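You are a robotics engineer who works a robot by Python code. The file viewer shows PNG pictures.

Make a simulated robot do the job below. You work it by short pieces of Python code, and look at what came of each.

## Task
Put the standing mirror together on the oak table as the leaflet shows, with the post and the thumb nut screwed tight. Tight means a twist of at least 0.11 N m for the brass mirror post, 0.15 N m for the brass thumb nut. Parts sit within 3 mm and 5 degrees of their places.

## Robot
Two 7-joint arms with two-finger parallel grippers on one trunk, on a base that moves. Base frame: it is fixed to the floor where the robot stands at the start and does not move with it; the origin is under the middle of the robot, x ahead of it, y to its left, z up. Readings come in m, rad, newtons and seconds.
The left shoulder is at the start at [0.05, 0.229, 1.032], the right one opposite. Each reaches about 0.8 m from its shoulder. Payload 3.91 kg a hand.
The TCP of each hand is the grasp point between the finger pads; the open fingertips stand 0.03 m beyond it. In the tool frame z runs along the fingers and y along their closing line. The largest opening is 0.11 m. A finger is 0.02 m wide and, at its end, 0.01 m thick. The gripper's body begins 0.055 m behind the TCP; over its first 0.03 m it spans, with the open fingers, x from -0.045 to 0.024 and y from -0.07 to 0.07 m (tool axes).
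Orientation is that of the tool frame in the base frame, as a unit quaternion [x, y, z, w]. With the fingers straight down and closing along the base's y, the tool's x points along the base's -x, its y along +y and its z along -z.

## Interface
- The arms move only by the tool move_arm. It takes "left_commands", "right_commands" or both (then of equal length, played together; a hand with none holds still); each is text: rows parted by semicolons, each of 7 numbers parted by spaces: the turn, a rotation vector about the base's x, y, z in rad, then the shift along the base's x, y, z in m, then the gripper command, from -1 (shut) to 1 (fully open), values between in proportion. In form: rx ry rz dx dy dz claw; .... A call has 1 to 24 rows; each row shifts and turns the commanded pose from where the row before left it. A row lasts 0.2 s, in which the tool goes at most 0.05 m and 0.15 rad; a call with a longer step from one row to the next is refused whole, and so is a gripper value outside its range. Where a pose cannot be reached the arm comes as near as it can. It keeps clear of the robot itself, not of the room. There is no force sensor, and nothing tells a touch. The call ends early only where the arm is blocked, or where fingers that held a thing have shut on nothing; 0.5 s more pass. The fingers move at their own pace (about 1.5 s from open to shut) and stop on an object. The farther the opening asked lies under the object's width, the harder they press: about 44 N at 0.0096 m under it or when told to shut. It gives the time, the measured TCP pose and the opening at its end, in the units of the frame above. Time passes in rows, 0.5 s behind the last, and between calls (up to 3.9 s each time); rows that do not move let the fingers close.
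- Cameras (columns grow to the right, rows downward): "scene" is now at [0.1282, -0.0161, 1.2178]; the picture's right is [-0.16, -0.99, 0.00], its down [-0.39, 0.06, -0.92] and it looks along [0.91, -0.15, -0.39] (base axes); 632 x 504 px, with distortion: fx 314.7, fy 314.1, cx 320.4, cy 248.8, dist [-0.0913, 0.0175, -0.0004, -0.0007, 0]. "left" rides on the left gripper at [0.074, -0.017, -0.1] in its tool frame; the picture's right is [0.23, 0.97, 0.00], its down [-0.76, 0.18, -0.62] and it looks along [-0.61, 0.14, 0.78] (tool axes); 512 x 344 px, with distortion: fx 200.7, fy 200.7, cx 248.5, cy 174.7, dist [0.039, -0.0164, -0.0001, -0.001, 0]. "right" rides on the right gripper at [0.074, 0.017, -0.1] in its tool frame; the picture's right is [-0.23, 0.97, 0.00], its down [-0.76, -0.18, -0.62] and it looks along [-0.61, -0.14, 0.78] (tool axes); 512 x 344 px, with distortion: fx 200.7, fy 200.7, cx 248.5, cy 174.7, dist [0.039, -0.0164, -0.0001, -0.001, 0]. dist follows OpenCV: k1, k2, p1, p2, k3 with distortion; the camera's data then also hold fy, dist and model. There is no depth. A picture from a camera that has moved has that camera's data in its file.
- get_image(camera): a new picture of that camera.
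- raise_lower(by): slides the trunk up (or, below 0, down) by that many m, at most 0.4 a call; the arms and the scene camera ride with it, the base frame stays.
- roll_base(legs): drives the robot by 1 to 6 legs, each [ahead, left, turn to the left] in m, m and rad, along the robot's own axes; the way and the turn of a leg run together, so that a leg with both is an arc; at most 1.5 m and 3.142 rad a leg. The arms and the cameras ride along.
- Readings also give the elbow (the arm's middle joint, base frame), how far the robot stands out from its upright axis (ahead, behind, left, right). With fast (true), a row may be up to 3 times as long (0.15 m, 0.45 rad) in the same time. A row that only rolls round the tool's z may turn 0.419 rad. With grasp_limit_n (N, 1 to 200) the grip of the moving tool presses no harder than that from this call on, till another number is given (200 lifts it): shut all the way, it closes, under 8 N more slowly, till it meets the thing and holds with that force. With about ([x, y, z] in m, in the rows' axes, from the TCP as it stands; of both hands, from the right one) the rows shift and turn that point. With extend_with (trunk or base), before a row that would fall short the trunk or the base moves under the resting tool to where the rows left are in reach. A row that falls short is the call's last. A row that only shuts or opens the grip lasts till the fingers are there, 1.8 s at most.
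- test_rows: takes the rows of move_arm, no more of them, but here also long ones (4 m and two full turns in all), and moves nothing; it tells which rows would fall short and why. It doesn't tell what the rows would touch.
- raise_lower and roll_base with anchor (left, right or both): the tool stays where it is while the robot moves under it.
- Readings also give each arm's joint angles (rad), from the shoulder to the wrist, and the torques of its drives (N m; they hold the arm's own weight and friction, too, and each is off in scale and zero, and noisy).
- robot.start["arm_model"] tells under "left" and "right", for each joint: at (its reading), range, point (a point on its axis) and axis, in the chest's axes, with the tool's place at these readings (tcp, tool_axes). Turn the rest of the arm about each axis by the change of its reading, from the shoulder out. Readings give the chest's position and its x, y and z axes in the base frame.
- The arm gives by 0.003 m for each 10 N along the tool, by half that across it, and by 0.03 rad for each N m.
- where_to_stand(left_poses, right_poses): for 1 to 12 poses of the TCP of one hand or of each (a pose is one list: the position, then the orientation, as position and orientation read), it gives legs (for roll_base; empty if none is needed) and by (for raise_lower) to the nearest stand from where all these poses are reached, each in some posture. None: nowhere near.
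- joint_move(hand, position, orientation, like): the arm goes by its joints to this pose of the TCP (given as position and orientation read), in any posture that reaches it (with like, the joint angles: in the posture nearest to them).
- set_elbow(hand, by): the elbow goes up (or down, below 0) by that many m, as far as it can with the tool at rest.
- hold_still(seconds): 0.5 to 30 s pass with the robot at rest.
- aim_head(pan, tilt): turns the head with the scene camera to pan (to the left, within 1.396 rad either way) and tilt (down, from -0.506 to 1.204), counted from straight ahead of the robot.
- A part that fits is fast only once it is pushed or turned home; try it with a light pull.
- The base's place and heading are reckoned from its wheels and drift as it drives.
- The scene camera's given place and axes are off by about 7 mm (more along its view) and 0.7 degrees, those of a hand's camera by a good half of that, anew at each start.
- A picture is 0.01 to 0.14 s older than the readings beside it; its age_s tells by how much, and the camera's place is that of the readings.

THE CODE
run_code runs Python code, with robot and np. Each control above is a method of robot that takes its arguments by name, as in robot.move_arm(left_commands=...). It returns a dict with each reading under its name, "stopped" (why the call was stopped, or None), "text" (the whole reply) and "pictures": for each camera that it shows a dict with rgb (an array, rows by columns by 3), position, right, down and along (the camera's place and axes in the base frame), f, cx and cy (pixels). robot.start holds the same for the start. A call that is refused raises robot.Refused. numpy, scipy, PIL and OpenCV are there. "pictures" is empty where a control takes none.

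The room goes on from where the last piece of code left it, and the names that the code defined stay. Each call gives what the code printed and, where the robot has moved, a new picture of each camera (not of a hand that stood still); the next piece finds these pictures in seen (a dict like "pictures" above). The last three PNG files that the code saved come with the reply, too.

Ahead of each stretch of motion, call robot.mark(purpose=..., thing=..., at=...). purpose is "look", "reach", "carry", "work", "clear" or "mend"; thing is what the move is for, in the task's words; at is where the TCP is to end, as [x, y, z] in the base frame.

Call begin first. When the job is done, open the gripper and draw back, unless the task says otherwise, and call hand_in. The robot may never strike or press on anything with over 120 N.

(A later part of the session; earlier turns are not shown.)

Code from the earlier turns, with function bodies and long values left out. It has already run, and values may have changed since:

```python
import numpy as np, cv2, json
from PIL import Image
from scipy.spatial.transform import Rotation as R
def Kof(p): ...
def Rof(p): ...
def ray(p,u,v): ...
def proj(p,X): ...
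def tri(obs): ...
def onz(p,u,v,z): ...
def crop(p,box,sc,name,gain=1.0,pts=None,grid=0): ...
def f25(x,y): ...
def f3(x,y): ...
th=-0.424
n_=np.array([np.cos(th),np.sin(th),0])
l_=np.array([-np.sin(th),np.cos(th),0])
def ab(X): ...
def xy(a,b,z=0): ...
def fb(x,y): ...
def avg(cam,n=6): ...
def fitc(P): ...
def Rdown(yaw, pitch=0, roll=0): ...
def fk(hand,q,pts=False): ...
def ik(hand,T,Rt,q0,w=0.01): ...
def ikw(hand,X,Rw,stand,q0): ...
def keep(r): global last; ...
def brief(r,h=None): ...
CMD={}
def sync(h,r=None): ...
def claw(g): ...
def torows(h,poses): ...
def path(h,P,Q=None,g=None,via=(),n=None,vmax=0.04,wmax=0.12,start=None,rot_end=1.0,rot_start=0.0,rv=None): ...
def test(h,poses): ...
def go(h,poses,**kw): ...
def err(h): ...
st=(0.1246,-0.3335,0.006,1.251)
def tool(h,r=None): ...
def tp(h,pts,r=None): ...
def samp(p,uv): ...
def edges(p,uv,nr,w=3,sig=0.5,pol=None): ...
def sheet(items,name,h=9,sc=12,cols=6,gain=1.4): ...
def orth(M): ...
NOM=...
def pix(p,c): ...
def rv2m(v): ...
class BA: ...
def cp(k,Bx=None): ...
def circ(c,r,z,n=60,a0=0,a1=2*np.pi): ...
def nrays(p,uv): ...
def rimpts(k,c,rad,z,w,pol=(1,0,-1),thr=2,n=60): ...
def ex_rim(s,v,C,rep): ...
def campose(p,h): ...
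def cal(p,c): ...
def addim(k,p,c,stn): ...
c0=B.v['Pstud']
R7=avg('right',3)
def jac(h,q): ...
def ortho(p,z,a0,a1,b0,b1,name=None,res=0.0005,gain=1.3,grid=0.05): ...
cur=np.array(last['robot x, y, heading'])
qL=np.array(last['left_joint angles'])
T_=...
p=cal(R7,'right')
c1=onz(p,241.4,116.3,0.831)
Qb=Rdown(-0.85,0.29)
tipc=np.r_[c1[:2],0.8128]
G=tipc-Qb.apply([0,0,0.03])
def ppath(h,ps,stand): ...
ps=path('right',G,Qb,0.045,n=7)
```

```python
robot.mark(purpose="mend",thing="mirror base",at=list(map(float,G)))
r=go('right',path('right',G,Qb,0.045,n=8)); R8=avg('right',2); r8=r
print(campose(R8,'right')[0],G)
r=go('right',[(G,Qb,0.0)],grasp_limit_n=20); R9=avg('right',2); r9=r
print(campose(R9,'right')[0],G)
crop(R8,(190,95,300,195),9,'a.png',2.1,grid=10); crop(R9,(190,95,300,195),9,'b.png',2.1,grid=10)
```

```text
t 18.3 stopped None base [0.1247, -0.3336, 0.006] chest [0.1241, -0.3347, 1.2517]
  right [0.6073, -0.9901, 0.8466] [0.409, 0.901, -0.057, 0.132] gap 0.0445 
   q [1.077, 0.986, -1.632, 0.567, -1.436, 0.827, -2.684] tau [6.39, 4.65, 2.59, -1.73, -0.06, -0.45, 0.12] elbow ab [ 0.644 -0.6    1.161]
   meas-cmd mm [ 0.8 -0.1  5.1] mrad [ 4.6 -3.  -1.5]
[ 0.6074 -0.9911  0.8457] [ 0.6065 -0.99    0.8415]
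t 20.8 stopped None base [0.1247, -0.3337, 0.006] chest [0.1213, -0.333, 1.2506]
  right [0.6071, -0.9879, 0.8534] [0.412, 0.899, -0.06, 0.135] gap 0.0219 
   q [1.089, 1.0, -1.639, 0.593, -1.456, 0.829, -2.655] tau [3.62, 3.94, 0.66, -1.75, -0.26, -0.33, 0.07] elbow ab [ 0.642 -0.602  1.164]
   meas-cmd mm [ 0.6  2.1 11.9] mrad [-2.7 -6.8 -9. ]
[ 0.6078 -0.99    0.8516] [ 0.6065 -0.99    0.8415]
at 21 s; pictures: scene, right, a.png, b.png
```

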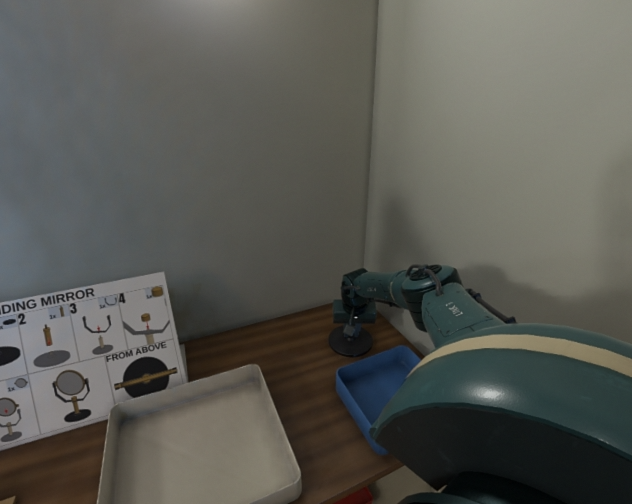

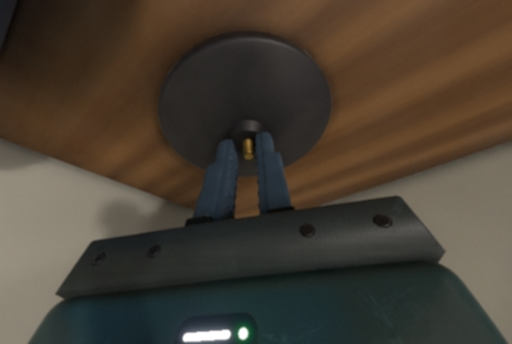

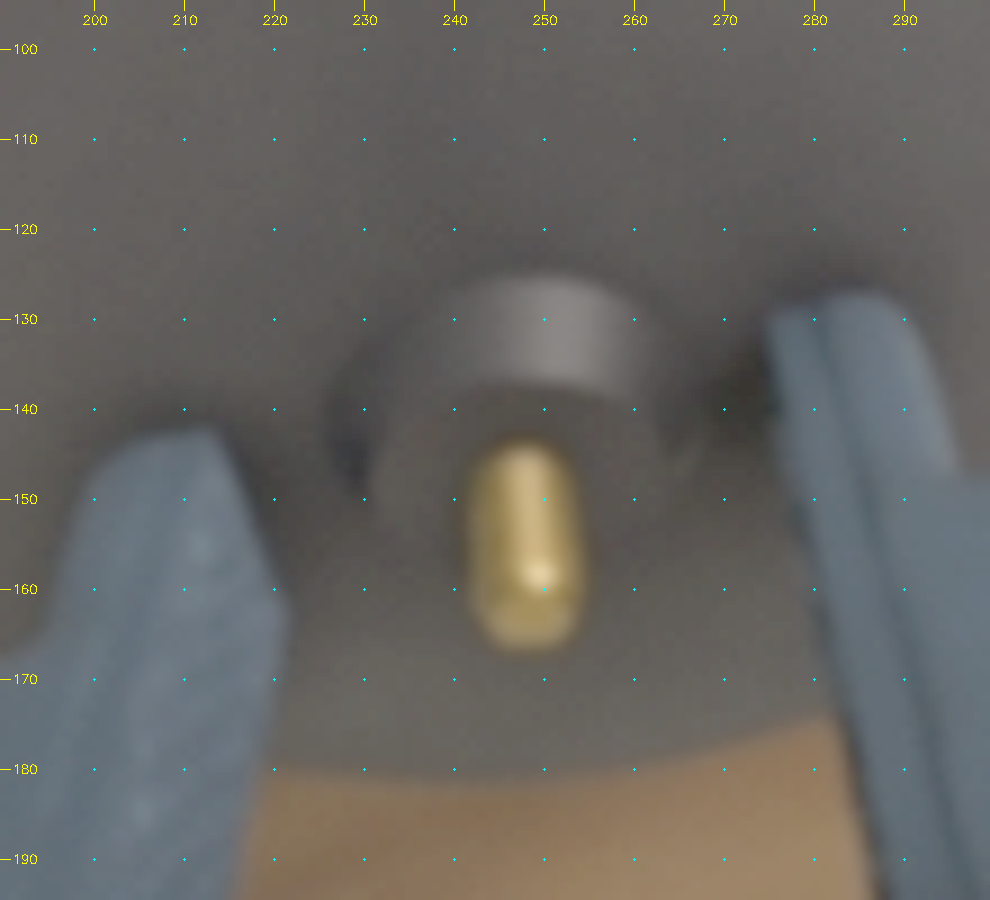

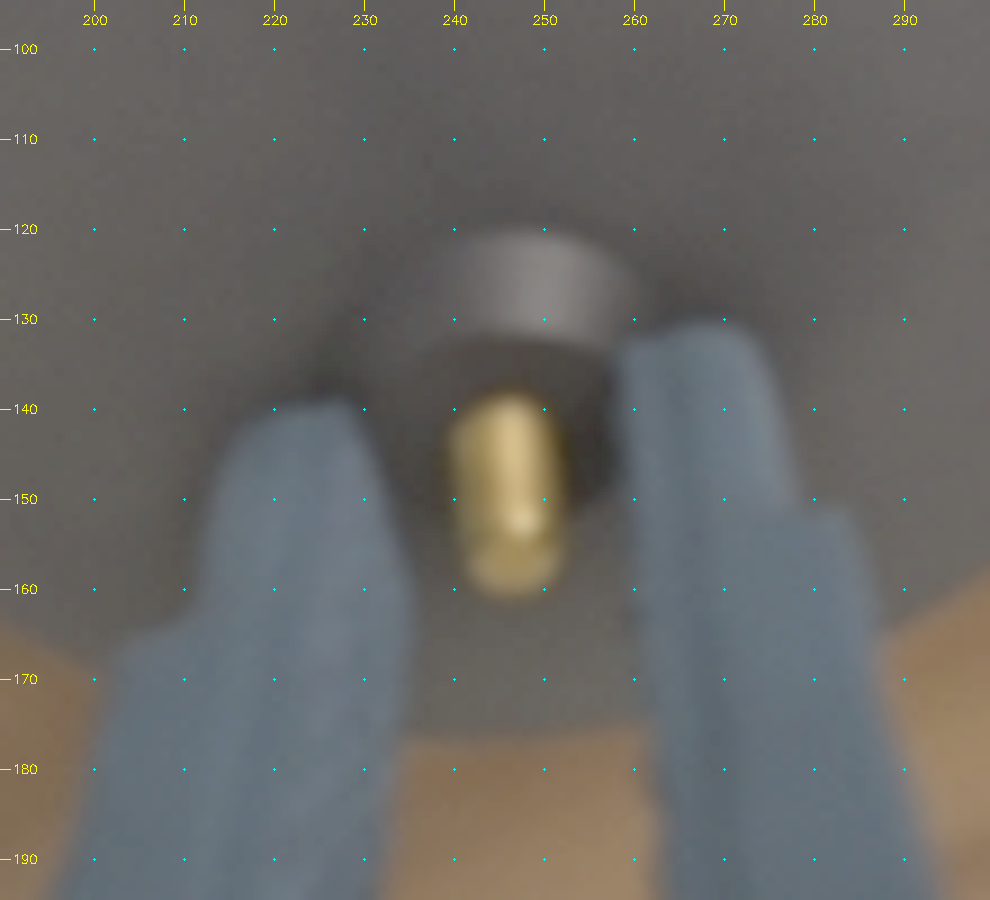

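```python
def dragpose(c,yaw,pit):
    Q=Rdown(yaw,pit); P=np.r_[c[:2],0]-Q.apply([0,0,0.024]); P[2]=0.8230+0.03*np.cos(pit)+0.01*np.sin(pit); return P,Q,0.0
P,Q,g=dragpose(c1,-0.75,0.29)
robot.mark(purpose="mend",thing="mirror base",at=list(map(float,P)))
r=go('right',path('right',P,Q,0.0,n=3)+[(P,Q,0.0)])
R10=avg('right',2); r10=r
crop(R10,(190,95,300,195),9,'a.png',2.1,grid=10)
n=14; w=np.minimum(1,np.minimum(np.arange(1,n+1),np.arange(n,0,-1))/3.); w=w/w.sum(); u=np.cumsum(w)
c=c1.copy(); leg1=[]; yaw=-0.75
for wi,ui in zip(w,u):
    y2=-0.75+0.62*(1-(1-ui)**1.6); ym=(yaw+y2)/2; yaw=y2
    c=c+0.204*wi*np.array([-np.sin(ym),np.cos(ym),0]); leg1.append(dragpose(c,yaw,0.29-0.1*ui**2))
print(ab(c)); ppath('right',leg1,st); test('right',leg1)
```

```text
t 22.8 stopped None base [0.1247, -0.3337, 0.006] chest [0.125, -0.335, 1.2496]
  right [0.6064, -0.9896, 0.8539] [0.362, 0.921, -0.05, 0.131] gap 0.0075 
   q [1.086, 1.021, -1.616, 0.611, -1.429, 0.836, -2.789] tau [11.5, 7.71, 4.33, -4.2, -0.48, -0.92, 0.06] elbow ab [ 0.642 -0.608  1.17 ]
   meas-cmd mm [-0.7  2.2 -0.7] mrad [7.8 4.4 1.4]
[ 0.9568 -0.4562  0.831 ]
[ 0.963 -0.649  0.855] [ 1.09  1.02 -1.61  0.61 -1.43  0.83 -2.82] 0.0 0.0 [ 0.642 -0.604  1.167]
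[ 0.966 -0.638  0.855] [ 1.09  1.01 -1.61  0.61 -1.43  0.83 -2.86] 0.0 0.0 [ 0.643 -0.602  1.166]
[ 0.969 -0.622  0.855] [ 1.1   1.   -1.6   0.63 -1.43  0.83 -2.92] 0.0 0.0 [ 0.645 -0.598  1.166]
[ 0.972 -0.606  0.855] [ 1.1   0.98 -1.6   0.65 -1.43  0.83 -2.96] 0.0 0.0 [ 0.647 -0.595  1.166]
[ 0.973 -0.589  0.855] [ 1.11  0.98 -1.6   0.67 -1.44  0.84 -3.  ] 0.0 0.0 [ 0.649 -0.592  1.166]
[ 0.973 -0.573  0.855] [ 1.07  0.97 -1.48  0.71 -1.55  0.87 -3.  ] 0.0003 0.009 [ 0.647 -0.592  1.16 ]
[ 0.972 -0.556  0.855] [ 1.08  0.97 -1.49  0.75 -1.57  0.87 -3.  ] 0.0006 0.017 [ 0.648 -0.591  1.161]
[ 0.97  -0.54   0.855] [ 1.1   0.96 -1.52  0.79 -1.57  0.87 -3.  ] 0.0007 0.023 [ 0.65  -0.588  1.163]
[ 0.968 -0.523  0.855] [ 1.12  0.95 -1.56  0.82 -1.57  0.88 -3.  ] 0.0008 0.024 [ 0.653 -0.585  1.165]
[ 0.965 -0.507  0.855] [ 1.13  0.94 -1.58  0.84 -1.57  0.89 -3.  ] 0.0007 0.022 [ 0.655 -0.581  1.167]
[ 0.961 -0.49   0.854] [ 1.15  0.92 -1.6   0.86 -1.57  0.9  -3.  ] 0.0005 0.017 [ 0.658 -0.577  1.167]
[ 0.957 -0.474  0.854] [ 1.16  0.9  -1.61  0.88 -1.57  0.92 -3.  ] 0.0002 0.006 [ 0.661 -0.571  1.167]
[ 0.954 -0.463  0.854] [ 1.17  0.89 -1.61  0.89 -1.57  0.94 -2.99] 0.0 0.0 [ 0.662 -0.567  1.167]
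[ 0.952 -0.458  0.854] [ 1.17  0.88 -1.62  0.89 -1.58  0.95 -2.98] 0.0 0.0 [ 0.663 -0.565  1.167]
right hand would fall short: row 7 (row 7: joint 7 at its end (1 is at the shoulder); short by 0.006 m and 0.017 rad; another posture of the arm reaches the last pose; with extend_with the robot looks for a place from which the rows are in reach)
at 23 s; pictures: scene, right, a.png
```

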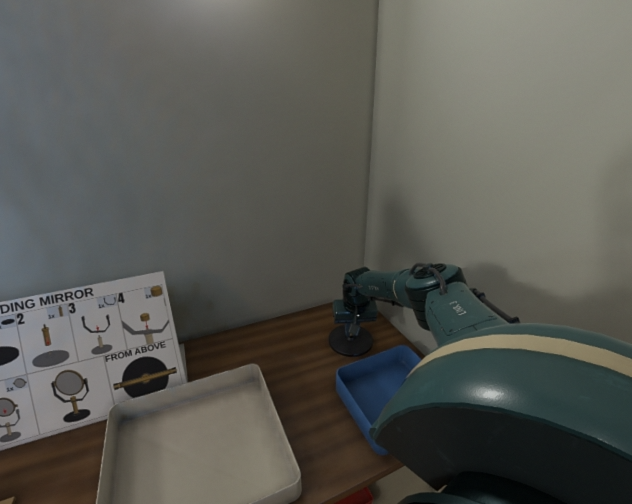

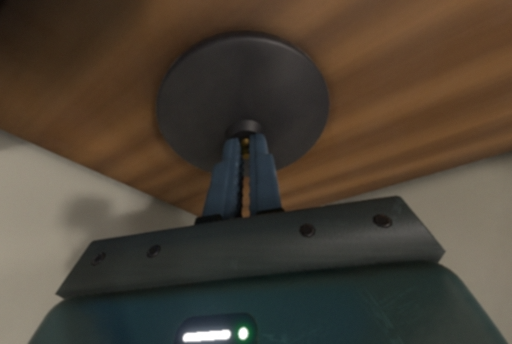

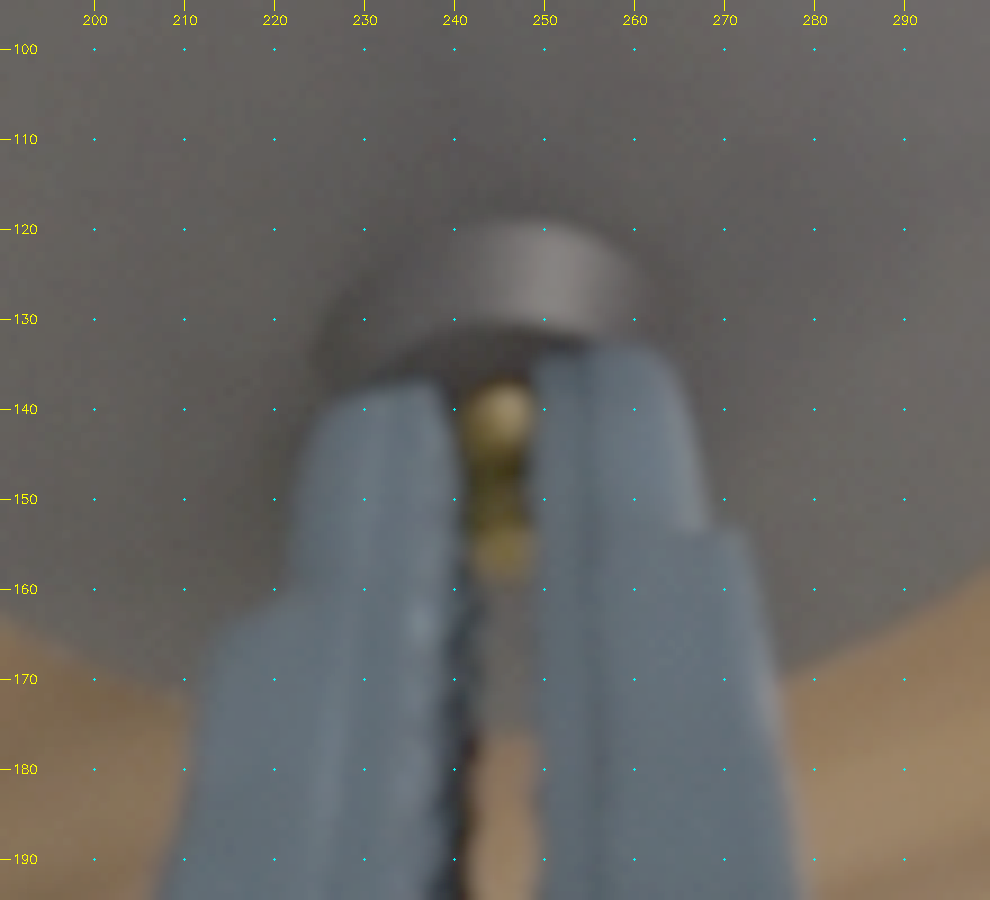

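```python
def bez(C,t):
    c=np.array(C,float)
    while len(c)>1: c=c[:-1]*(1-t)+c[1:]*t
    return c[0]
Cc=[np.r_[c1[:2],0],xy(0.975,-0.58),xy(0.968,-0.50),xy(0.943,-0.468)]
leg1=[dragpose(bez(Cc,ui),-0.75+0.40*ui,0.29-0.06*ui**2) for ui in u]
w_=robot.test_rows(right_commands=torows('right',leg1)); print(w_['text']); assert 'every row' in w_['text']
robot.mark(purpose="carry",thing="mirror base",at=list(map(float,xy(0.71,-0.456,0.854))))
r=go('right',leg1,grasp_limit_n=200)
R11=avg('right',2); r11=r
crop(R11,(190,95,300,195),9,'a.png',2.1,grid=10)
```

```text
every row is in reach
t 25.8 stopped None base [0.1247, -0.3337, 0.006] chest [0.1241, -0.335, 1.2509]
  right [0.6622, -0.8164, 0.8547] [0.175, 0.978, -0.023, 0.113] gap 0.0068 
   q [1.192, 0.965, -1.691, 1.052, -1.682, 0.885, -2.613] tau [11.75, 0.58, 5.84, 2.27, 0.71, -0.35, 0.01] elbow ab [ 0.658 -0.59   1.179]
   meas-cmd mm [ 0.4 -3.8  0.2] mrad [-5.5  0.9 -4.8]
at 26 s; pictures: scene, right, a.png
```

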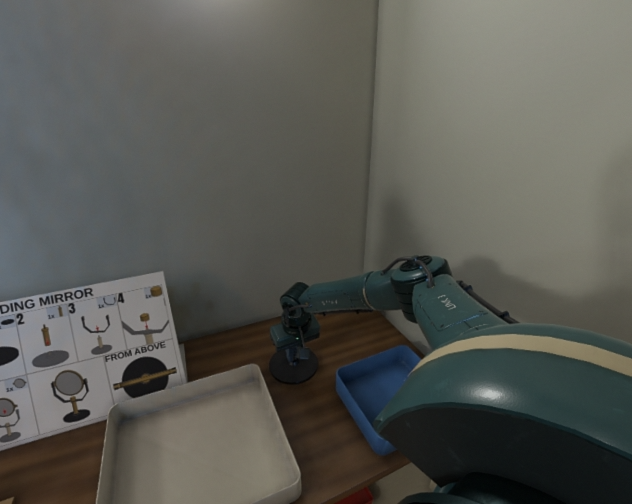

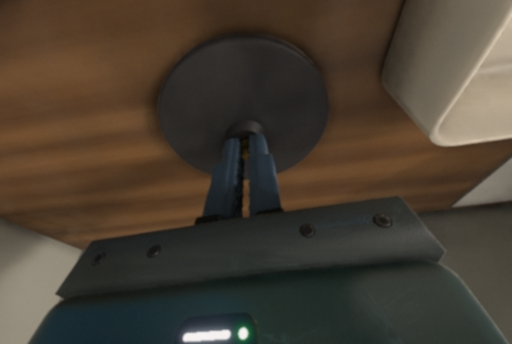

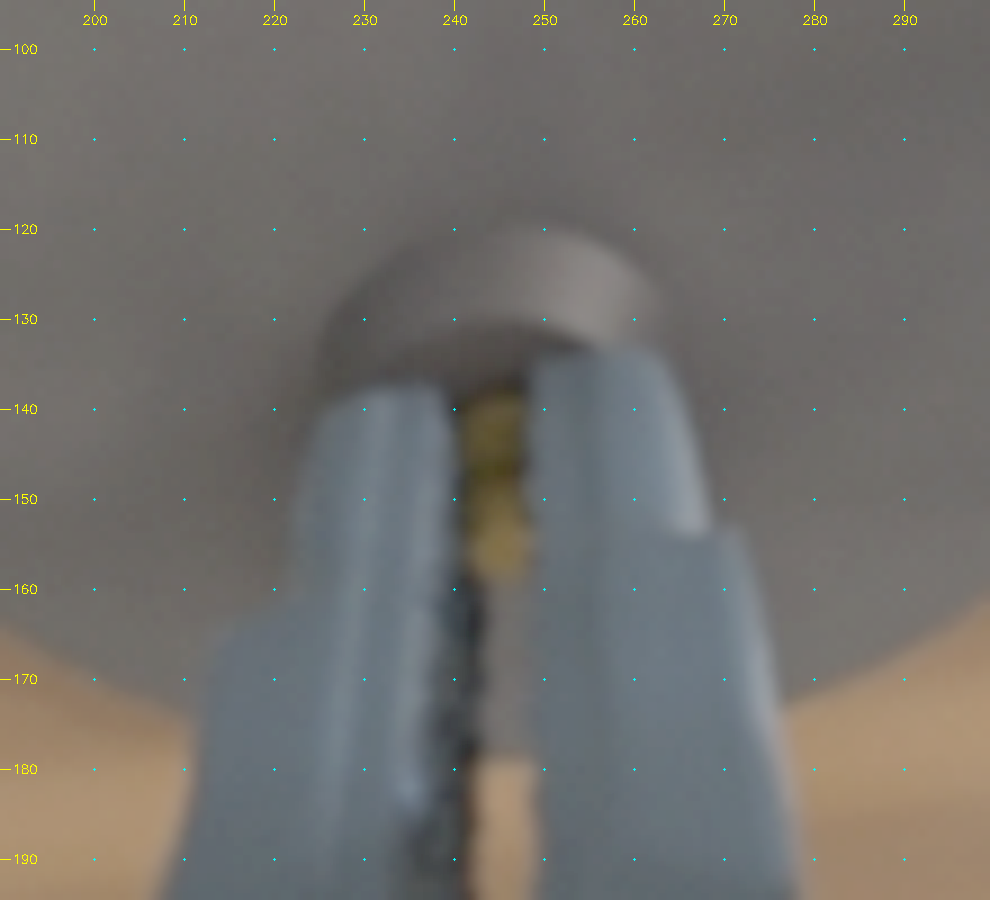

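```python
p=cal(R11,'right'); ortho(p,0.801,0.75,1.1,-0.65,-0.3,'a.png',res=0.0004,grid=0.025)
leg2=[]
N=22
ys=np.r_[np.cumsum([.07,.13,.14,.14,.14,.14,.13,.12,.1,.07,.04]),[1.22]*11]
ds=np.r_[[0,0,0.0005,0.001,0.002,0.003,0.006,0.01,0.014,0.018,0.021],[0.021]*6,[0.018,0.014,0.009,0.005,0.002]]; us=np.cumsum(ds)/ds.sum()
Cc=[xy(0.943,-0.468),xy(0.89,-0.448),xy(0.80,-0.456),xy(0.703,-0.456)]
tt=np.linspace(0,1,200); Bz=np.array([bez(Cc,t) for t in tt]); Lz=np.r_[0,np.cumsum(np.linalg.norm(np.diff(Bz,axis=0),axis=1))]
for y,ui in zip(ys,us): leg2.append(dragpose(bez(Cc,np.interp(ui*Lz[-1],Lz,tt)),-0.35-y,0.23*(1-y/1.22)))
ppath('right',leg2,st); test('right',leg2)
```

```text
[ 0.938 -0.468  0.854] [ 1.2   0.96 -1.69  1.05 -1.68  0.91 -2.54] 0.0 0.0 [ 0.657 -0.585  1.178]
[ 0.938 -0.467  0.854] [ 1.2   0.93 -1.69  1.01 -1.68  0.95 -2.42] 0.0 0.0 [ 0.66  -0.578  1.177]
[ 0.939 -0.467  0.854] [ 1.21  0.91 -1.69  0.97 -1.67  0.99 -2.31] 0.0 0.0 [ 0.663 -0.57   1.175]
[ 0.939 -0.466  0.854] [ 1.21  0.88 -1.69  0.93 -1.65  1.03 -2.19] 0.0 0.0 [ 0.666 -0.563  1.173]
[ 0.938 -0.465  0.854] [ 1.21  0.86 -1.68  0.89 -1.62  1.06 -2.08] 0.0 0.0 [ 0.668 -0.558  1.172]
[ 0.935 -0.465  0.854] [ 1.21  0.85 -1.67  0.87 -1.6   1.09 -1.97] 0.0 0.0 [ 0.669 -0.554  1.171]
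[ 0.93  -0.463  0.854] [ 1.2   0.85 -1.67  0.87 -1.58  1.11 -1.85] 0.0 0.0 [ 0.669 -0.555  1.17 ]
[ 0.922 -0.461  0.853] [ 1.2   0.87 -1.67  0.91 -1.57  1.12 -1.71] 0.0 0.0 [ 0.667 -0.561  1.172]
[ 0.909 -0.459  0.853] [ 1.2   0.91 -1.67  0.99 -1.57  1.12 -1.58] 0.0 0.0 [ 0.662 -0.572  1.174]
[ 0.891 -0.457  0.853] [ 1.2   0.96 -1.68  1.1  -1.59  1.11 -1.45] 0.0 0.0 [ 0.656 -0.586  1.178]
[ 0.871 -0.456  0.853] [ 1.19  1.02 -1.69  1.22 -1.61  1.09 -1.34] 0.0 0.0 [ 0.648 -0.601  1.182]
[ 0.851 -0.455  0.853] [ 1.19  1.07 -1.7   1.33 -1.65  1.08 -1.27] 0.0 0.0 [ 0.641 -0.614  1.186]
[ 0.831 -0.454  0.853] [ 1.18  1.12 -1.71  1.43 -1.69  1.07 -1.2 ] 0.0 0.0 [ 0.633 -0.626  1.19 ]
[ 0.81  -0.454  0.853] [ 1.18  1.16 -1.72  1.53 -1.73  1.05 -1.14] 0.0 0.0 [ 0.625 -0.637  1.194]
[ 0.79  -0.455  0.853] [ 1.17  1.2  -1.73  1.62 -1.76  1.05 -1.08] 0.0 0.0 [ 0.617 -0.647  1.197]
[ 0.77  -0.455  0.853] [ 1.16  1.24 -1.74  1.7  -1.81  1.04 -1.02] 0.0 0.0 [ 0.61  -0.655  1.2  ]
[ 0.749 -0.456  0.853] [ 1.15  1.27 -1.76  1.78 -1.85  1.03 -0.97] 0.0 0.0 [ 0.602 -0.663  1.203]
[ 0.732 -0.456  0.853] [ 1.13  1.3  -1.77  1.85 -1.89  1.02 -0.92] 0.0 0.0 [ 0.596 -0.67   1.205]
[ 0.718 -0.456  0.853] [ 1.13  1.32 -1.77  1.9  -1.92  1.02 -0.88] 0.0 0.0 [ 0.591 -0.674  1.206]
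[ 0.71  -0.456  0.853] [ 1.12  1.34 -1.78  1.93 -1.94  1.01 -0.85] 0.0 0.0 [ 0.588 -0.677  1.207]
[ 0.705 -0.456  0.853] [ 1.11  1.34 -1.78  1.95 -1.95  1.01 -0.84] 0.0 0.0 [ 0.587 -0.678  1.208]
[ 0.703 -0.456  0.853] [ 1.11  1.35 -1.78  1.95 -1.96  1.01 -0.83] 0.0 0.0 [ 0.586 -0.678  1.208]
every row is in reach
at 26 s; pictures: scene, a.png
```

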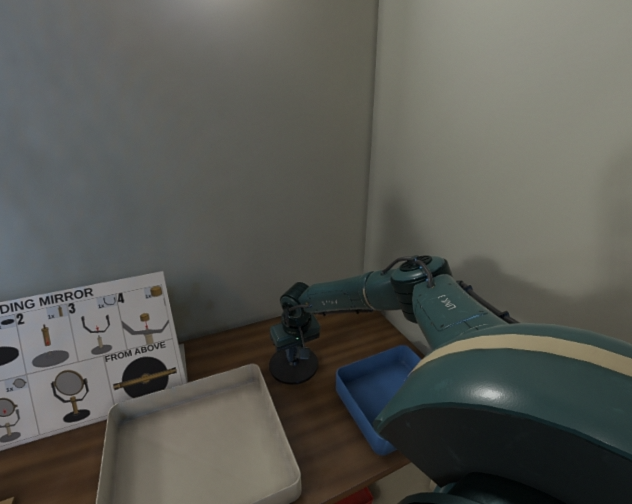

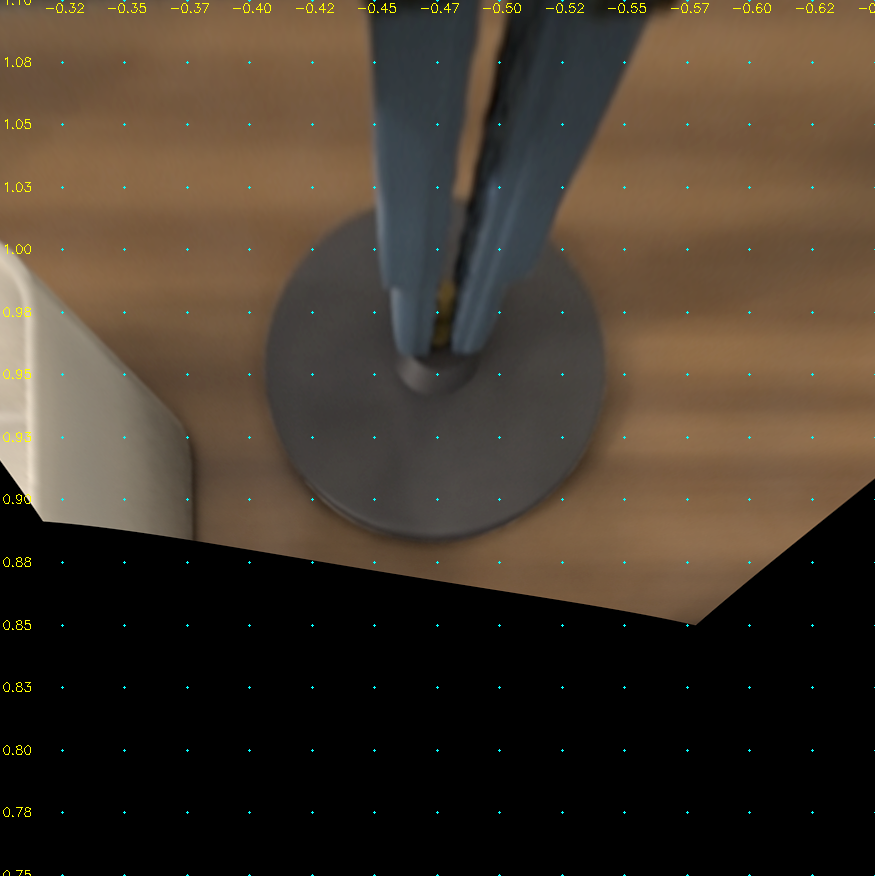

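```python
Cc=[xy(0.943,-0.468),xy(0.89,-0.453),xy(0.80,-0.458),xy(0.703,-0.458)]
Bz=np.array([bez(Cc,t) for t in tt]); Lz=np.r_[0,np.cumsum(np.linalg.norm(np.diff(Bz,axis=0),axis=1))]
leg2=[dragpose(bez(Cc,np.interp(ui*Lz[-1],Lz,tt)),-0.35-y,0.23*(1-y/1.22)) for y,ui in zip(ys,us)]
r=go('right',leg2)
R12=avg('right',2); S12=avg('scene',2); r12=r
crop(R12,(190,95,300,195),9,'a.png',2.1,grid=10)
```

```text
t 30.6 stopped None base [0.1248, -0.3337, 0.006] chest [0.1246, -0.3363, 1.2505]
  right [0.4594, -0.7076, 0.8553] [0.707, 0.707, 0.0, 0.006] gap 0.0068 
   q [1.161, 1.339, -1.824, 1.948, -1.955, 1.011, -0.831] tau [2.36, 3.29, 2.18, 3.28, 1.28, 0.73, 0.2] elbow ab [ 0.588 -0.679  1.21 ]
   meas-cmd mm [ 7.1 -0.9  2.3] mrad [-8.5 -8.5 -0.8]
at 31 s; pictures: scene, right, a.png
```

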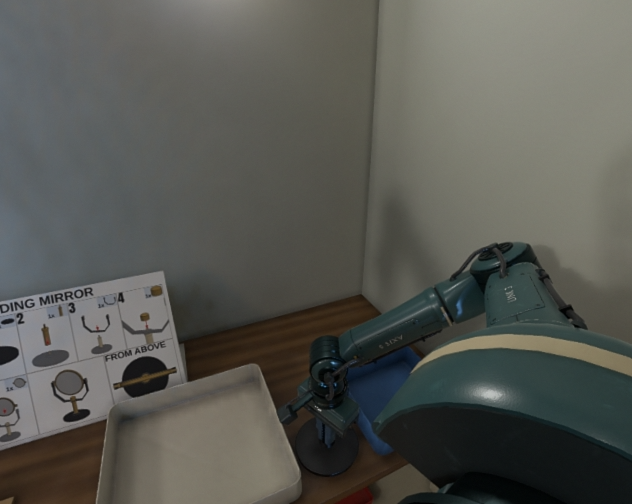

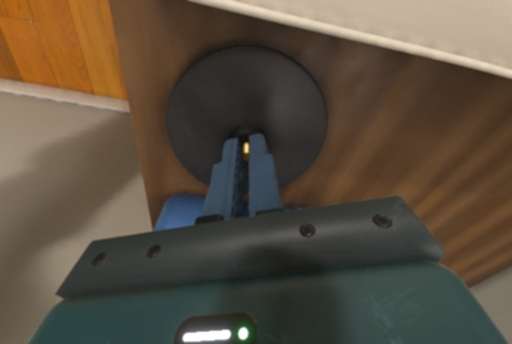

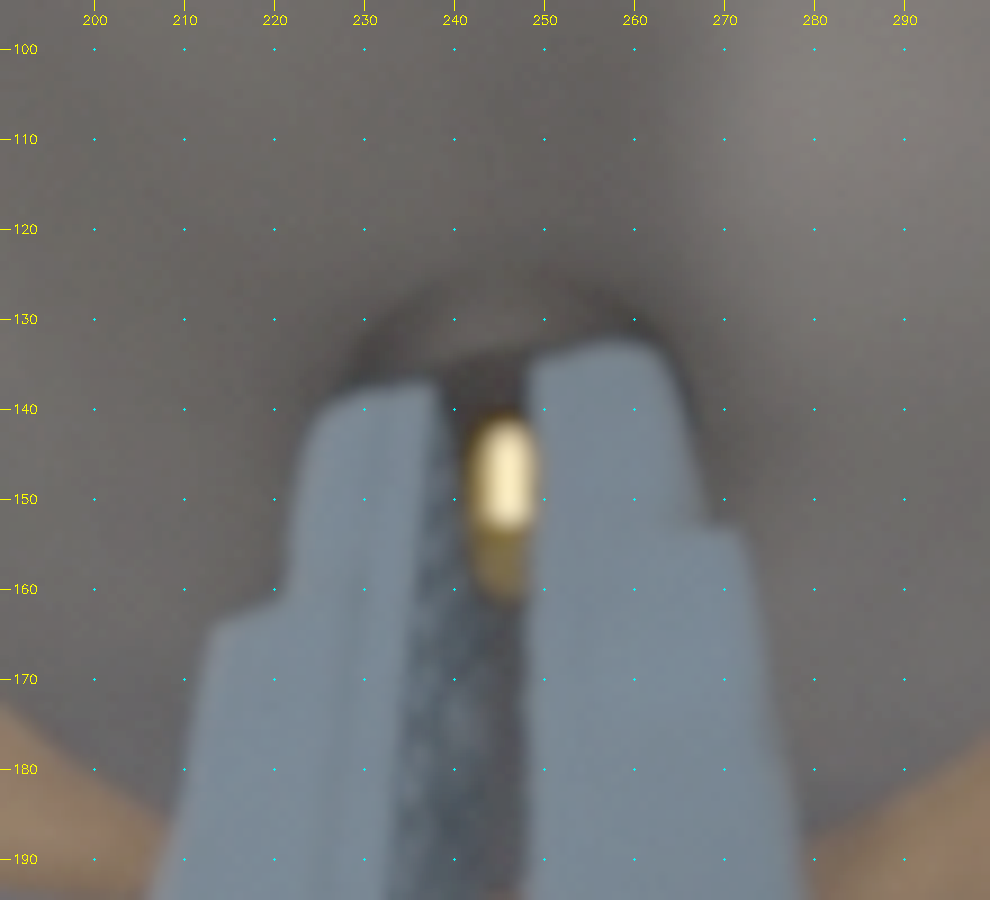

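```python
site=np.r_[campose(R12,'right')[0][:2],0.82]; print(site,ab(site))
H2=-0.9; Z2=1.17; st2=(0.1248,-0.3337,H2,Z2); st1=(0.1248,-0.3337,0.0055,1.251)
def toworld(stand,T,M):
    Rc=R.from_euler('z',stand[2]); return Rc.apply(T)+[stand[0],stand[1],stand[3]],Rc*R.from_matrix(M)
rng=np.random.default_rng(0)
for az,pit,zc in [(0.35,np.pi/2+0.2,0.95),(0.5,np.pi/2+0.2,0.95),(0.5,np.pi/2,0.98)]:
    Qp=Rdown(th+az,pit); camp=site-0.29*np.array([np.cos(th+az),np.sin(th+az),0]); camp[2]=zc
    Pp=camp-Qp.apply(NOM['right'][0]); print('TCP',ab(Pp),'tips',ab(Pp+Qp.apply([0,.06,.03])),ab(Pp+Qp.apply([0,-.06,.03])))
    for q0 in [[-.3,.3,0,1.6,0,0,0],[-.3,.3,-.3,1.6,-1.5,0,-1.5],[-.3,.3,-.3,1.6,-2.5,.5,-.5],[-.3,.3,-.3,1.6,-.5,-.5,-2.5]]:
        q,e1,e2,PP=ikw('right',Pp,Qp,st2,q0); print('  ',q.round(2),round(e1,4),round(e2,3),'elbow',ab(PP[3]).round(2),'wrist',ab(PP[5]).round(2))
T_={'post':(0.655,0.297,0.875),'yoke':(0.722,0.238,0.836),'nut':(0.657,0.177,0.838),'mirror':(0.792,0.24,0.955),'mirrorup':(0.792,0.24,1.05),'mid':(0.76,-0.1,1.11),'midlow':(0.72,-0.1,0.98),'sitepost':(0.71,-0.456,0.885),'sitenut':(0.71,-0.456,0.925),'sitemir':(0.71,-0.456,1.06),'siteup':(0.71,-0.456,1.12)}
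for k,v in T_.items():
    q0=qL.copy(); q0[6]=-1
    q,e1,e2,PP=ikw('left',xy(*v),Rdown(th+np.pi/2),st2,q0); print('  ',k,q.round(2),round(e1,4),round(e2,3),ab(PP[3]).round(2))
```

```text
[ 0.4585 -0.7088  0.82  ] [ 0.7095 -0.4574  0.82  ]
TCP [ 0.5217 -0.5434  1.0427] tips [ 0.5287 -0.477   1.0487] [ 0.5699 -0.5897  1.0487]
   [-0.22  0.93 -0.3   2.39  0.34  0.08  0.43] 0.0 0.0 elbow [ 0.06 -0.69  0.98] wrist [ 0.35 -0.61  1.  ]
   [-0.22  0.94 -0.3   2.39 -2.77 -0.08 -2.74] 0.0 0.0 elbow [ 0.06 -0.69  0.98] wrist [ 0.35 -0.61  1.01]
   [-0.26  0.85 -0.23  2.39 -0.72  0.1   1.46] 0.0 0.0 elbow [ 0.06 -0.67  0.96] wrist [ 0.35 -0.61  1.  ]
   [-0.16  1.03 -0.39  2.39  1.09  0.15 -0.28] 0.0 0.001 elbow [ 0.06 -0.71  1.  ] wrist [ 0.35 -0.61  1.01]
TCP [ 0.5367 -0.5706  1.0427] tips [ 0.5337 -0.5038  1.0487] [ 0.5912 -0.6091  1.0487]
   [ 0.01  1.11 -0.44  2.23  0.22  0.3   0.75] 0.0 0.0 elbow [ 0.08 -0.73  1.02] wrist [ 0.37 -0.66  1.  ]
   [ 0.03  1.13 -0.48  2.23 -2.82 -0.31 -2.49] 0.0 0.0 elbow [ 0.08 -0.74  1.03] wrist [ 0.37 -0.66  1.01]
   [-0.16  0.77 -0.12  2.23 -0.88  0.44  1.73] 0.0 0.0 elbow [ 0.08 -0.66  0.95] wrist [ 0.37 -0.66  1.  ]
   [-0.13  0.15  0.21  2.23  1.68 -1.03 -1.04] 0.0 0.0 elbow [ 0.15 -0.52  0.86] wrist [ 0.37 -0.66  1.01]
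TCP [ 0.5514 -0.5625  1.0542] tips [ 0.5489 -0.4955  1.0542] [ 0.6065 -0.6008  1.0542]
   [ 0.42  1.27 -0.78  2.3   0.36  0.08  0.78] 0.0 0.001 elbow [ 0.11 -0.76  1.08] wrist [ 0.38 -0.65  1.05]
   [ 0.42  1.27 -0.78  2.3   0.37  0.08  0.77] 0.0 0.001 elbow [ 0.11 -0.76  1.08] wrist [ 0.38 -0.65  1.05]
   [ 0.26  1.21 -0.59  2.3  -0.63  0.1   1.74] 0.0 0.001 elbow [ 0.1  -0.76  1.06] wrist [ 0.38 -0.65  1.05]
   [-0.01  0.21  0.16  2.3   1.4  -1.12 -0.73] 0.0 0.0 elbow [ 0.18 -0.55  0.87] wrist [ 0.38 -0.65  1.05]
   post [ 1.69  2.21 -1.93  1.57 -1.64  1.31 -1.71] 0.0 0.0 [0.37 0.24 1.14]
   yoke [ 1.62  1.94 -2.06  1.52 -1.57  1.12 -1.51] 0.0 0.0 [0.45 0.23 1.16]
   nut [ 1.57  2.12 -2.05  1.91 -1.74  1.12 -1.27] 0.0 0.0 [0.39 0.24 1.16]
   mirror [ 1.72  1.81 -1.75  1.35 -1.6   1.53 -1.56] 0.0 0.0 [0.49 0.22 1.16]
   mirrorup [ 1.82  1.78 -1.52  1.32 -1.7   1.85 -1.57] 0.0 0.0 [0.5  0.22 1.16]
   mid [ 1.89  1.31 -1.5   1.92 -1.36  1.89 -0.45] 0.0 0.0 [0.62 0.15 1.2 ]
   midlow [ 1.68  1.45 -1.68  2.17 -1.56  1.56 -0.37] 0.0 0.0 [0.59 0.17 1.17]
   sitepost [ 1.41  0.25 -1.65  1.35 -1.7   1.43  0.01] 0.0 0.0 [ 0.69 -0.16  1.12]
   sitenut [ 1.49  0.26 -1.62  1.38 -1.64  1.48  0.03] 0.0 0.0 [ 0.7  -0.16  1.14]
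   sitemir [ 1.74  0.26 -1.56  1.36 -1.42  1.66  0.02] 0.0 0.0 [ 0.69 -0.16  1.22]
   siteup [ 1.85  0.23 -1.53  1.28 -1.34  1.74 -0.02] 0.0 0.0 [ 0.69 -0.16  1.25]
at 31 s; pictures: none, as the robot has not moved
```

```python
for az,pit,zc,dist in [(0.3,np.pi/2+0.2,0.95,.29),(0.45,np.pi/2+0.2,0.96,.28),(0.45,np.pi/2+0.1,0.98,.28)]:
    Qp=Rdown(th+az,pit)*R.from_euler('z',np.pi); camp=site-dist*np.array([np.cos(th+az),np.sin(th+az),0]); camp[2]=zc
    Pp=camp-Qp.apply(NOM['right'][0]); print('TCP',ab(Pp),'tips',ab(Pp+Qp.apply([0,.06,.03])),ab(Pp+Qp.apply([0,-.06,.03])))
    for q0 in [[-.3,.3,0,1.6,-1,0,-1],[-.3,.3,-.3,1.6,-1.5,0,-1],[-.3,.1,0,1.6,-1.5,.5,-.8]]:
        q,e1,e2,PP=ikw('right',Pp,Qp,st2,q0); print('  ',q.round(2),round(e1,4),round(e2,3),'elbow',ab(PP[3]).round(2),'wrist',ab(PP[5]).round(2),'elbow in chest',fk('right',q,True)[2][3].round(2))
```

```text
TCP [ 0.5361 -0.4939  0.8973] tips [ 0.5819 -0.5425  0.9033] [ 0.5465 -0.4279  0.9033]
   [-0.44  0.16 -0.16  2.02 -1.11  0.6  -1.9 ] 0.0 0.0 elbow [ 0.07 -0.47  0.88] wrist [ 0.36 -0.55  0.86] elbow in chest [-0.06 -0.28 -0.29]
   [-0.45  0.11 -0.12  2.02 -1.17  0.65 -1.86] 0.0 0.0 elbow [ 0.07 -0.45  0.88] wrist [ 0.36 -0.55  0.86] elbow in chest [-0.07 -0.26 -0.29]
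   [-0.46 -0.06 -0.01  2.01 -1.34  0.81 -1.78] 0.0 0.0 elbow [ 0.09 -0.41  0.88] wrist [ 0.36 -0.55  0.86] elbow in chest [-0.07 -0.21 -0.29]
TCP [ 0.5525 -0.5151  0.9073] tips [ 0.6051 -0.5563  0.9133] [ 0.5529 -0.4482  0.9133]
   [-0.29  0.29 -0.16  1.95 -1.07  0.69 -1.76] 0.0 0.0 elbow [ 0.09 -0.53  0.88] wrist [ 0.38 -0.6   0.87] elbow in chest [-0.02 -0.31 -0.29]
   [-0.3   0.24 -0.12  1.95 -1.14  0.74 -1.72] 0.0 0.0 elbow [ 0.1  -0.51  0.88] wrist [ 0.38 -0.6   0.87] elbow in chest [-0.02 -0.3  -0.29]
   [-0.31  0.06  0.    1.95 -1.31  0.91 -1.64] 0.0 0.0 elbow [ 0.12 -0.46  0.87] wrist [ 0.38 -0.6   0.87] elbow in chest [-0.02 -0.25 -0.3 ]
TCP [ 0.5473 -0.5176  0.9162] tips [ 0.6002 -0.5586  0.9192] [ 0.548  -0.4506  0.9192]
   [-0.29  0.43 -0.22  2.05 -1.17  0.55 -1.58] 0.0 0.0 elbow [ 0.08 -0.56  0.89] wrist [ 0.38 -0.6   0.9 ] elbow in chest [-0.01 -0.35 -0.28]
   [-0.3   0.37 -0.17  2.05 -1.24  0.61 -1.54] 0.0 0.0 elbow [ 0.08 -0.55  0.89] wrist [ 0.38 -0.6   0.9 ] elbow in chest [-0.02 -0.34 -0.28]
   [-0.32  0.17 -0.04  2.05 -1.42  0.81 -1.47] 0.0 0.0 elbow [ 0.1  -0.49  0.87] wrist [ 0.38 -0.6   0.9 ] elbow in chest [-0.03 -0.28 -0.3 ]
at 31 s; pictures: none, as the robot has not moved
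```

```python
az,pit,zc,dist=0.4,np.pi/2+0.2,0.96,0.285
Qp=Rdown(th+az,pit)*R.from_euler('z',np.pi); camp=site-dist*np.array([np.cos(th+az),np.sin(th+az),0]); camp[2]=zc
Pp=camp-Qp.apply(NOM['right'][0]); qpark,e1,e2,PP=ikw('right',Pp,Qp,st2,[-.3,.4,-.1,1.9,-1,0.3,-1.3])
Ppark,Qpark=toworld(st1,*fk('right',qpark)); print(qpark,ab(Ppark))
robot.mark(purpose="clear",thing="mirror base",at=list(map(float,Ppark)))
Q=CMD['right']['R']; P0=np.r_[site[:2],0.854]
ps=[(P0,Q,0.04),(P0+[0,0,.001],Q,0.04)]+path('right',P0+xy(-0.03,0.07,0.15),Rdown(-1.25,0.15),0.11,via=[P0+[0,0,.09]],start=(P0+[0,0,.001],Q,.04),n=7)
ppath('right',ps[-4:],st1)
r=go('right',ps)
R13=avg('right',3); S13=avg('scene',3); r13=r
q0=np.array(r['right_joint angles'])
for t in np.linspace(0,1,9):
    T,M,PP=fk('right',q0+(qpark-q0)*t,True); X,Qw=toworld(st1,T,M)
    print(ab(X+Qw.apply([0,0,.03])).round(3),ab(toworld(st1,PP[3],M)[0]).round(3),ab(toworld(st1,PP[5],M)[0]).round(3))
```

```text
[-0.3395  0.2827 -0.1756  1.9873 -1.0587  0.6267 -1.8102] [ 0.6343 -0.1796  0.9883]
[ 0.699 -0.432  0.951] [ 1.33  1.4  -1.72  2.18 -1.91  1.33 -0.91] 0.0 0.0 [ 0.581 -0.685  1.231]
[ 0.692 -0.417  0.974] [ 1.37  1.37 -1.69  2.24 -1.89  1.42 -0.89] 0.0 0.0 [ 0.59  -0.679  1.233]
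[ 0.684 -0.398  0.994] [ 1.42  1.31 -1.67  2.28 -1.87  1.5  -0.86] 0.0 0.0 [ 0.603 -0.668  1.234]
[ 0.68  -0.387  1.004] [ 1.44  1.28 -1.66  2.3  -1.86  1.54 -0.84] 0.0 0.0 [ 0.611 -0.66   1.235]
t 32.9 stopped None base [0.1247, -0.3337, 0.006] chest [0.1257, -0.3343, 1.2511]
  right [0.4594, -0.6322, 1.0052] [0.583, 0.809, -0.042, 0.06] gap 0.1101 
   q [1.438, 1.269, -1.658, 2.304, -1.855, 1.538, -0.829] tau [7.13, 0.98, 5.57, -0.15, -0.18, 0.0, 0.01] elbow ab [ 0.61  -0.658  1.235]
   meas-cmd mm [-0.6  0.5  1.2] mrad [ 3.8 -0.8  1.3]
[ 0.682 -0.388  0.974] [ 0.613 -0.658  1.235] [ 0.66  -0.364  1.192]
[ 0.641 -0.319  0.954] [ 0.631 -0.632  1.202] [ 0.656 -0.334  1.173]
[ 0.59  -0.251  0.949] [ 0.636 -0.608  1.159] [ 0.65  -0.308  1.153]
[ 0.542 -0.19   0.962] [ 0.625 -0.588  1.109] [ 0.642 -0.289  1.131]
[ 0.512 -0.139  0.991] [ 0.597 -0.572  1.059] [ 0.636 -0.278  1.107]
[ 0.51  -0.103  1.024] [ 0.553 -0.562  1.015] [ 0.631 -0.279  1.078]
[ 0.539 -0.089  1.046] [ 0.495 -0.555  0.981] [ 0.625 -0.291  1.042]
[ 0.589 -0.103  1.038] [ 0.426 -0.552  0.963] [ 0.612 -0.318  0.998]
[ 0.642 -0.151  0.994] [ 0.353 -0.549  0.963] [ 0.585 -0.359  0.951]
at 33 s; pictures: scene, right
```

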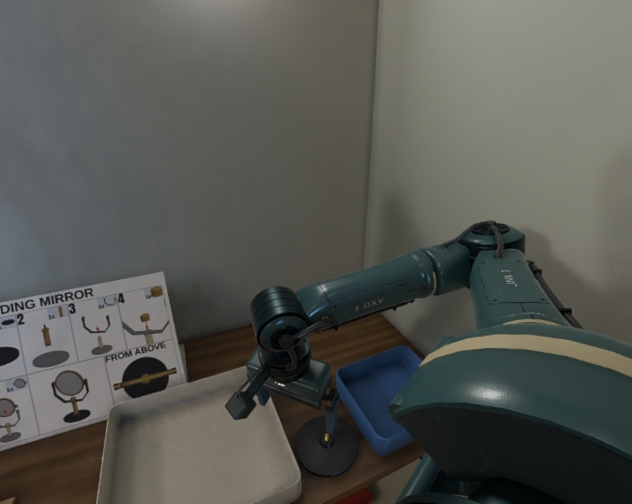

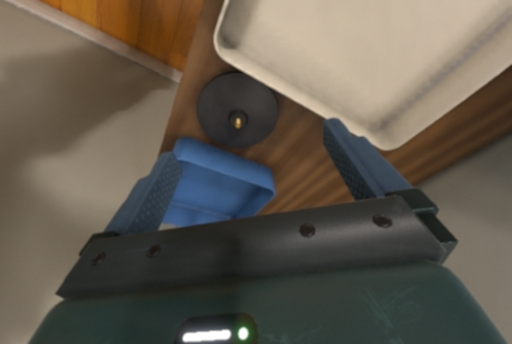

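```python
try:
    r=keep(robot.joint_move(hand='right',position=list(map(float,Ppark)),orientation=list(map(float,Qpark.as_quat())),like=list(map(float,qpark))))
    print(r['text']); sync('right')
except robot.Refused as e: print('refused',e)
```

```text
refused it found no way there; nothing moved
at 33 s; pictures: scene
```

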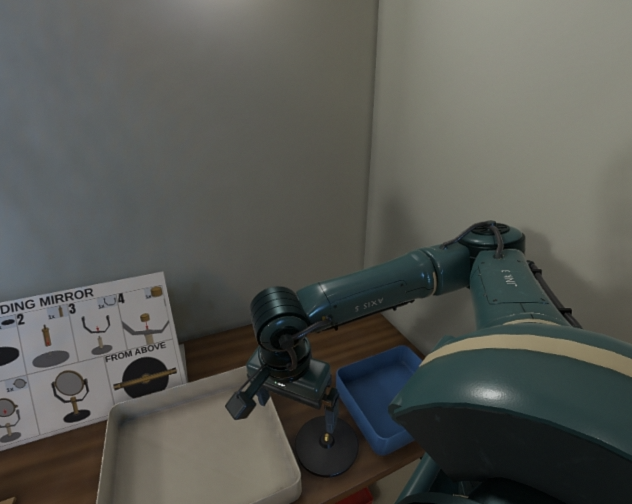

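```python
ps=path('right',Ppark,Qpark,0.11,wmax=0.14); print(len(ps)); test('right',ps); ppath('right',ps,st1)
for q0 in [[0,.9,-.4,2,-.6,0.1,-2],[.3,1.,-.8,2,-.6,0.1,-2]]:
    q,e1,e2,PP=ikw('right',Pp,Qp,st2,q0); print(q.round(2),e1,ab(PP[3]))
```

```text
18
every row is in reach
[ 0.679 -0.384  1.004] [ 1.43  1.29 -1.65  2.3  -1.84  1.51 -0.83] 0.0 0.0 [ 0.609 -0.662  1.235]
[ 0.677 -0.377  1.003] [ 1.43  1.3  -1.64  2.3  -1.82  1.45 -0.83] 0.0 0.0 [ 0.605 -0.666  1.235]
[ 0.675 -0.367  1.002] [ 1.41  1.33 -1.63  2.3  -1.79  1.36 -0.82] 0.0 0.0 [ 0.599 -0.671  1.235]
[ 0.672 -0.353  1.001] [ 1.39  1.36 -1.63  2.3  -1.74  1.22 -0.82] 0.0 0.0 [ 0.591 -0.678  1.235]
[ 0.669 -0.339  1.   ] [ 1.36  1.39 -1.63  2.3  -1.71  1.08 -0.81] 0.0 0.0 [ 0.584 -0.684  1.235]
[ 0.666 -0.325  0.999] [ 1.33  1.42 -1.63  2.29 -1.67  0.93 -0.82] 0.0 0.0 [ 0.577 -0.689  1.234]
[ 0.663 -0.311  0.998] [ 1.29  1.43 -1.65  2.29 -1.63  0.78 -0.83] 0.0 0.0 [ 0.572 -0.692  1.232]
[ 0.66  -0.297  0.997] [ 1.25  1.44 -1.66  2.28 -1.58  0.61 -0.86] 0.0 0.0 [ 0.57  -0.694  1.23 ]
[ 0.657 -0.283  0.996] [ 1.2   1.44 -1.68  2.27 -1.51  0.45 -0.91] 0.0 0.0 [ 0.57  -0.694  1.227]
[ 0.654 -0.27   0.995] [ 1.13  1.42 -1.69  2.25 -1.38  0.28 -1.03] 0.0 0.0 [ 0.572 -0.692  1.22 ]
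[ 0.651 -0.256  0.994] [ 0.89  1.39 -1.51  2.23 -1.05  0.16 -1.36] 0.0 0.001 [ 0.572 -0.689  1.204]
[ 0.648 -0.242  0.993] [ 0.37  1.31 -1.02  2.21 -0.75  0.14 -1.7 ] 0.0 0.001 [ 0.555 -0.69   1.164]
[ 0.645 -0.228  0.992] [ 0.05  1.16 -0.7   2.17 -0.65  0.18 -1.87] 0.0 0.0 [ 0.528 -0.684  1.115]
[ 0.642 -0.214  0.991] [-0.11  0.98 -0.55  2.13 -0.62  0.23 -1.98] 0.0 0.0 [ 0.495 -0.67   1.069]
[ 0.639 -0.2    0.99 ] [-0.19  0.8  -0.47  2.08 -0.59  0.3  -2.07] 0.0 0.0 [ 0.46  -0.647  1.029]
[ 0.636 -0.19   0.989] [-0.23  0.67 -0.43  2.04 -0.57  0.36 -2.13] 0.0 0.0 [ 0.434 -0.625  1.005]
[ 0.635 -0.183  0.989] [-0.25  0.58 -0.4   2.   -0.56  0.4  -2.17] 0.0 0.0 [ 0.417 -0.609  0.991]
[ 0.634 -0.18   0.988] [-0.26  0.54 -0.39  1.99 -0.55  0.42 -2.19] 0.0 0.0 [ 0.409 -0.601  0.985]
[-0.25  0.55 -0.4   1.99 -0.54  0.42 -2.21] 2.5444259509766697e-06 [ 0.0754 -0.5936  0.905 ]
[-0.24  0.58 -0.43  1.99 -0.44  0.4  -2.29] 3.955103838052311e-06 [ 0.0765 -0.6034  0.909 ]
at 33 s; pictures: scene
```

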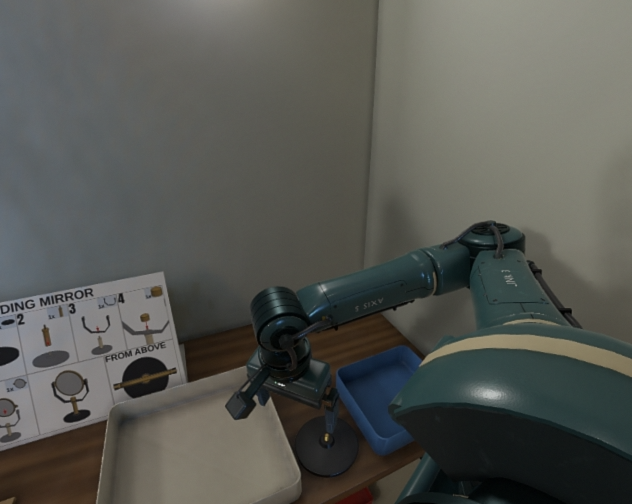

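```python
r=go('right',ps); print(r['stands out'])
def elb2(r):
    e=np.array(r['right_elbow'])-[st1[0],st1[1],0]; return ab(R.from_euler('z',H2-st1[2]).apply(e)+[st1[0],st1[1],0])
print('elbow after turn',elb2(r))
```

```text
t 37.0 stopped None base [0.1247, -0.3337, 0.006] chest [0.1258, -0.3342, 1.2508]
  right [0.5071, -0.4241, 0.9874] [0.573, 0.271, 0.699, -0.332] gap 0.1101 
   q [-0.215, 0.599, -0.463, 1.977, -0.374, 0.394, -2.34] tau [3.63, 3.54, 3.82, 5.14, 0.34, 0.75, 0.01] elbow ab [ 0.428 -0.61   0.992]
   meas-cmd mm [ 2.9  0.5 -0.9] mrad [-0.3  2.3  4. ]
[0.565, 0.295, 0.413, 0.468]
elbow after turn [ 0.0792 -0.6132  0.9921]
at 37 s; pictures: scene, right
```

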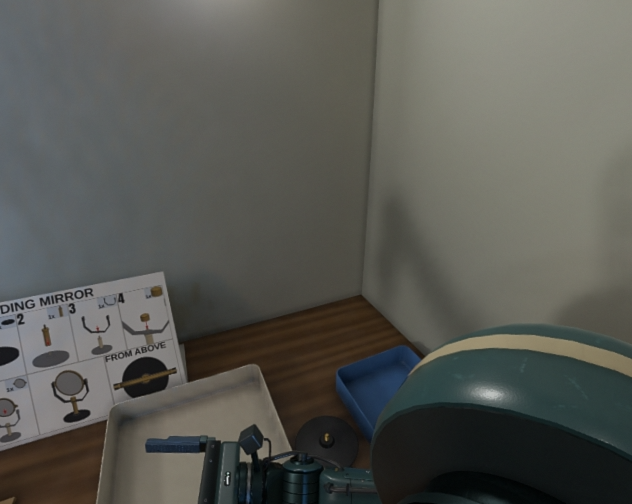

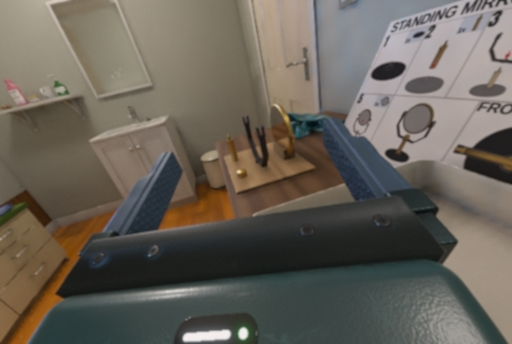

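```python
R14=avg('right',4); S14=avg('scene',3); r14=last
robot.mark(purpose="reach",thing="brass mirror post",at=list(map(float,xy(0.655,0.297,0.875))))
r=keep(robot.roll_base(legs=[[0,0,H2-0.006]])); brief(r)
assert not r['stopped']
r=keep(robot.raise_lower(by=-0.08))
r=keep(robot.aim_head(pan=0.15,tilt=0.8)); brief(r)
sync('left'); sync('right')
```

```text
t 39.6 stopped None base [0.1211, -0.334, -0.909] chest [0.1255, -0.3346, 1.2508]
  left [0.567, -0.6475, 1.2893] [0.438, 0.899, 0.0, 0.001] gap 0.1101 
   q [1.951, 0.45, -1.445, 1.21, -1.339, 1.958, -2.314] tau [13.21, -1.28, 4.97, -0.6, -0.13, -0.05, 0.31] elbow ab [ 0.693 -0.094  1.361]
  right [0.2859, -0.6921, 0.9867] [0.635, -0.009, 0.773, 0.01] gap 0.1101 
   q [-0.215, 0.6, -0.464, 1.979, -0.374, 0.393, -2.339] tau [3.8, 2.87, 3.47, 5.39, 0.23, 0.68, 0.07] elbow ab [ 0.08  -0.612  0.994]
t 42.8 stopped None base [0.1211, -0.334, -0.909] chest [0.1232, -0.3346, 1.1716]
  left [0.5656, -0.6477, 1.2093] [0.438, 0.899, -0.001, 0.0] gap 0.1101 
   q [1.953, 0.45, -1.445, 1.208, -1.337, 1.958, -2.314] tau [13.04, -1.6, 4.84, -0.8, -0.1, -0.08, 0.29] elbow ab [ 0.692 -0.095  1.281]
  right [0.2872, -0.6912, 0.9064] [0.633, -0.009, 0.774, 0.01] gap 0.1101 
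   q [-0.215, 0.599, -0.464, 1.979, -0.377, 0.393, -2.337] tau [3.87, 3.38, 3.67, 5.25, 0.27, 0.71, 0.03] elbow ab [ 0.075 -0.613  0.912]
at 43 s; pictures: scene, right, left
```

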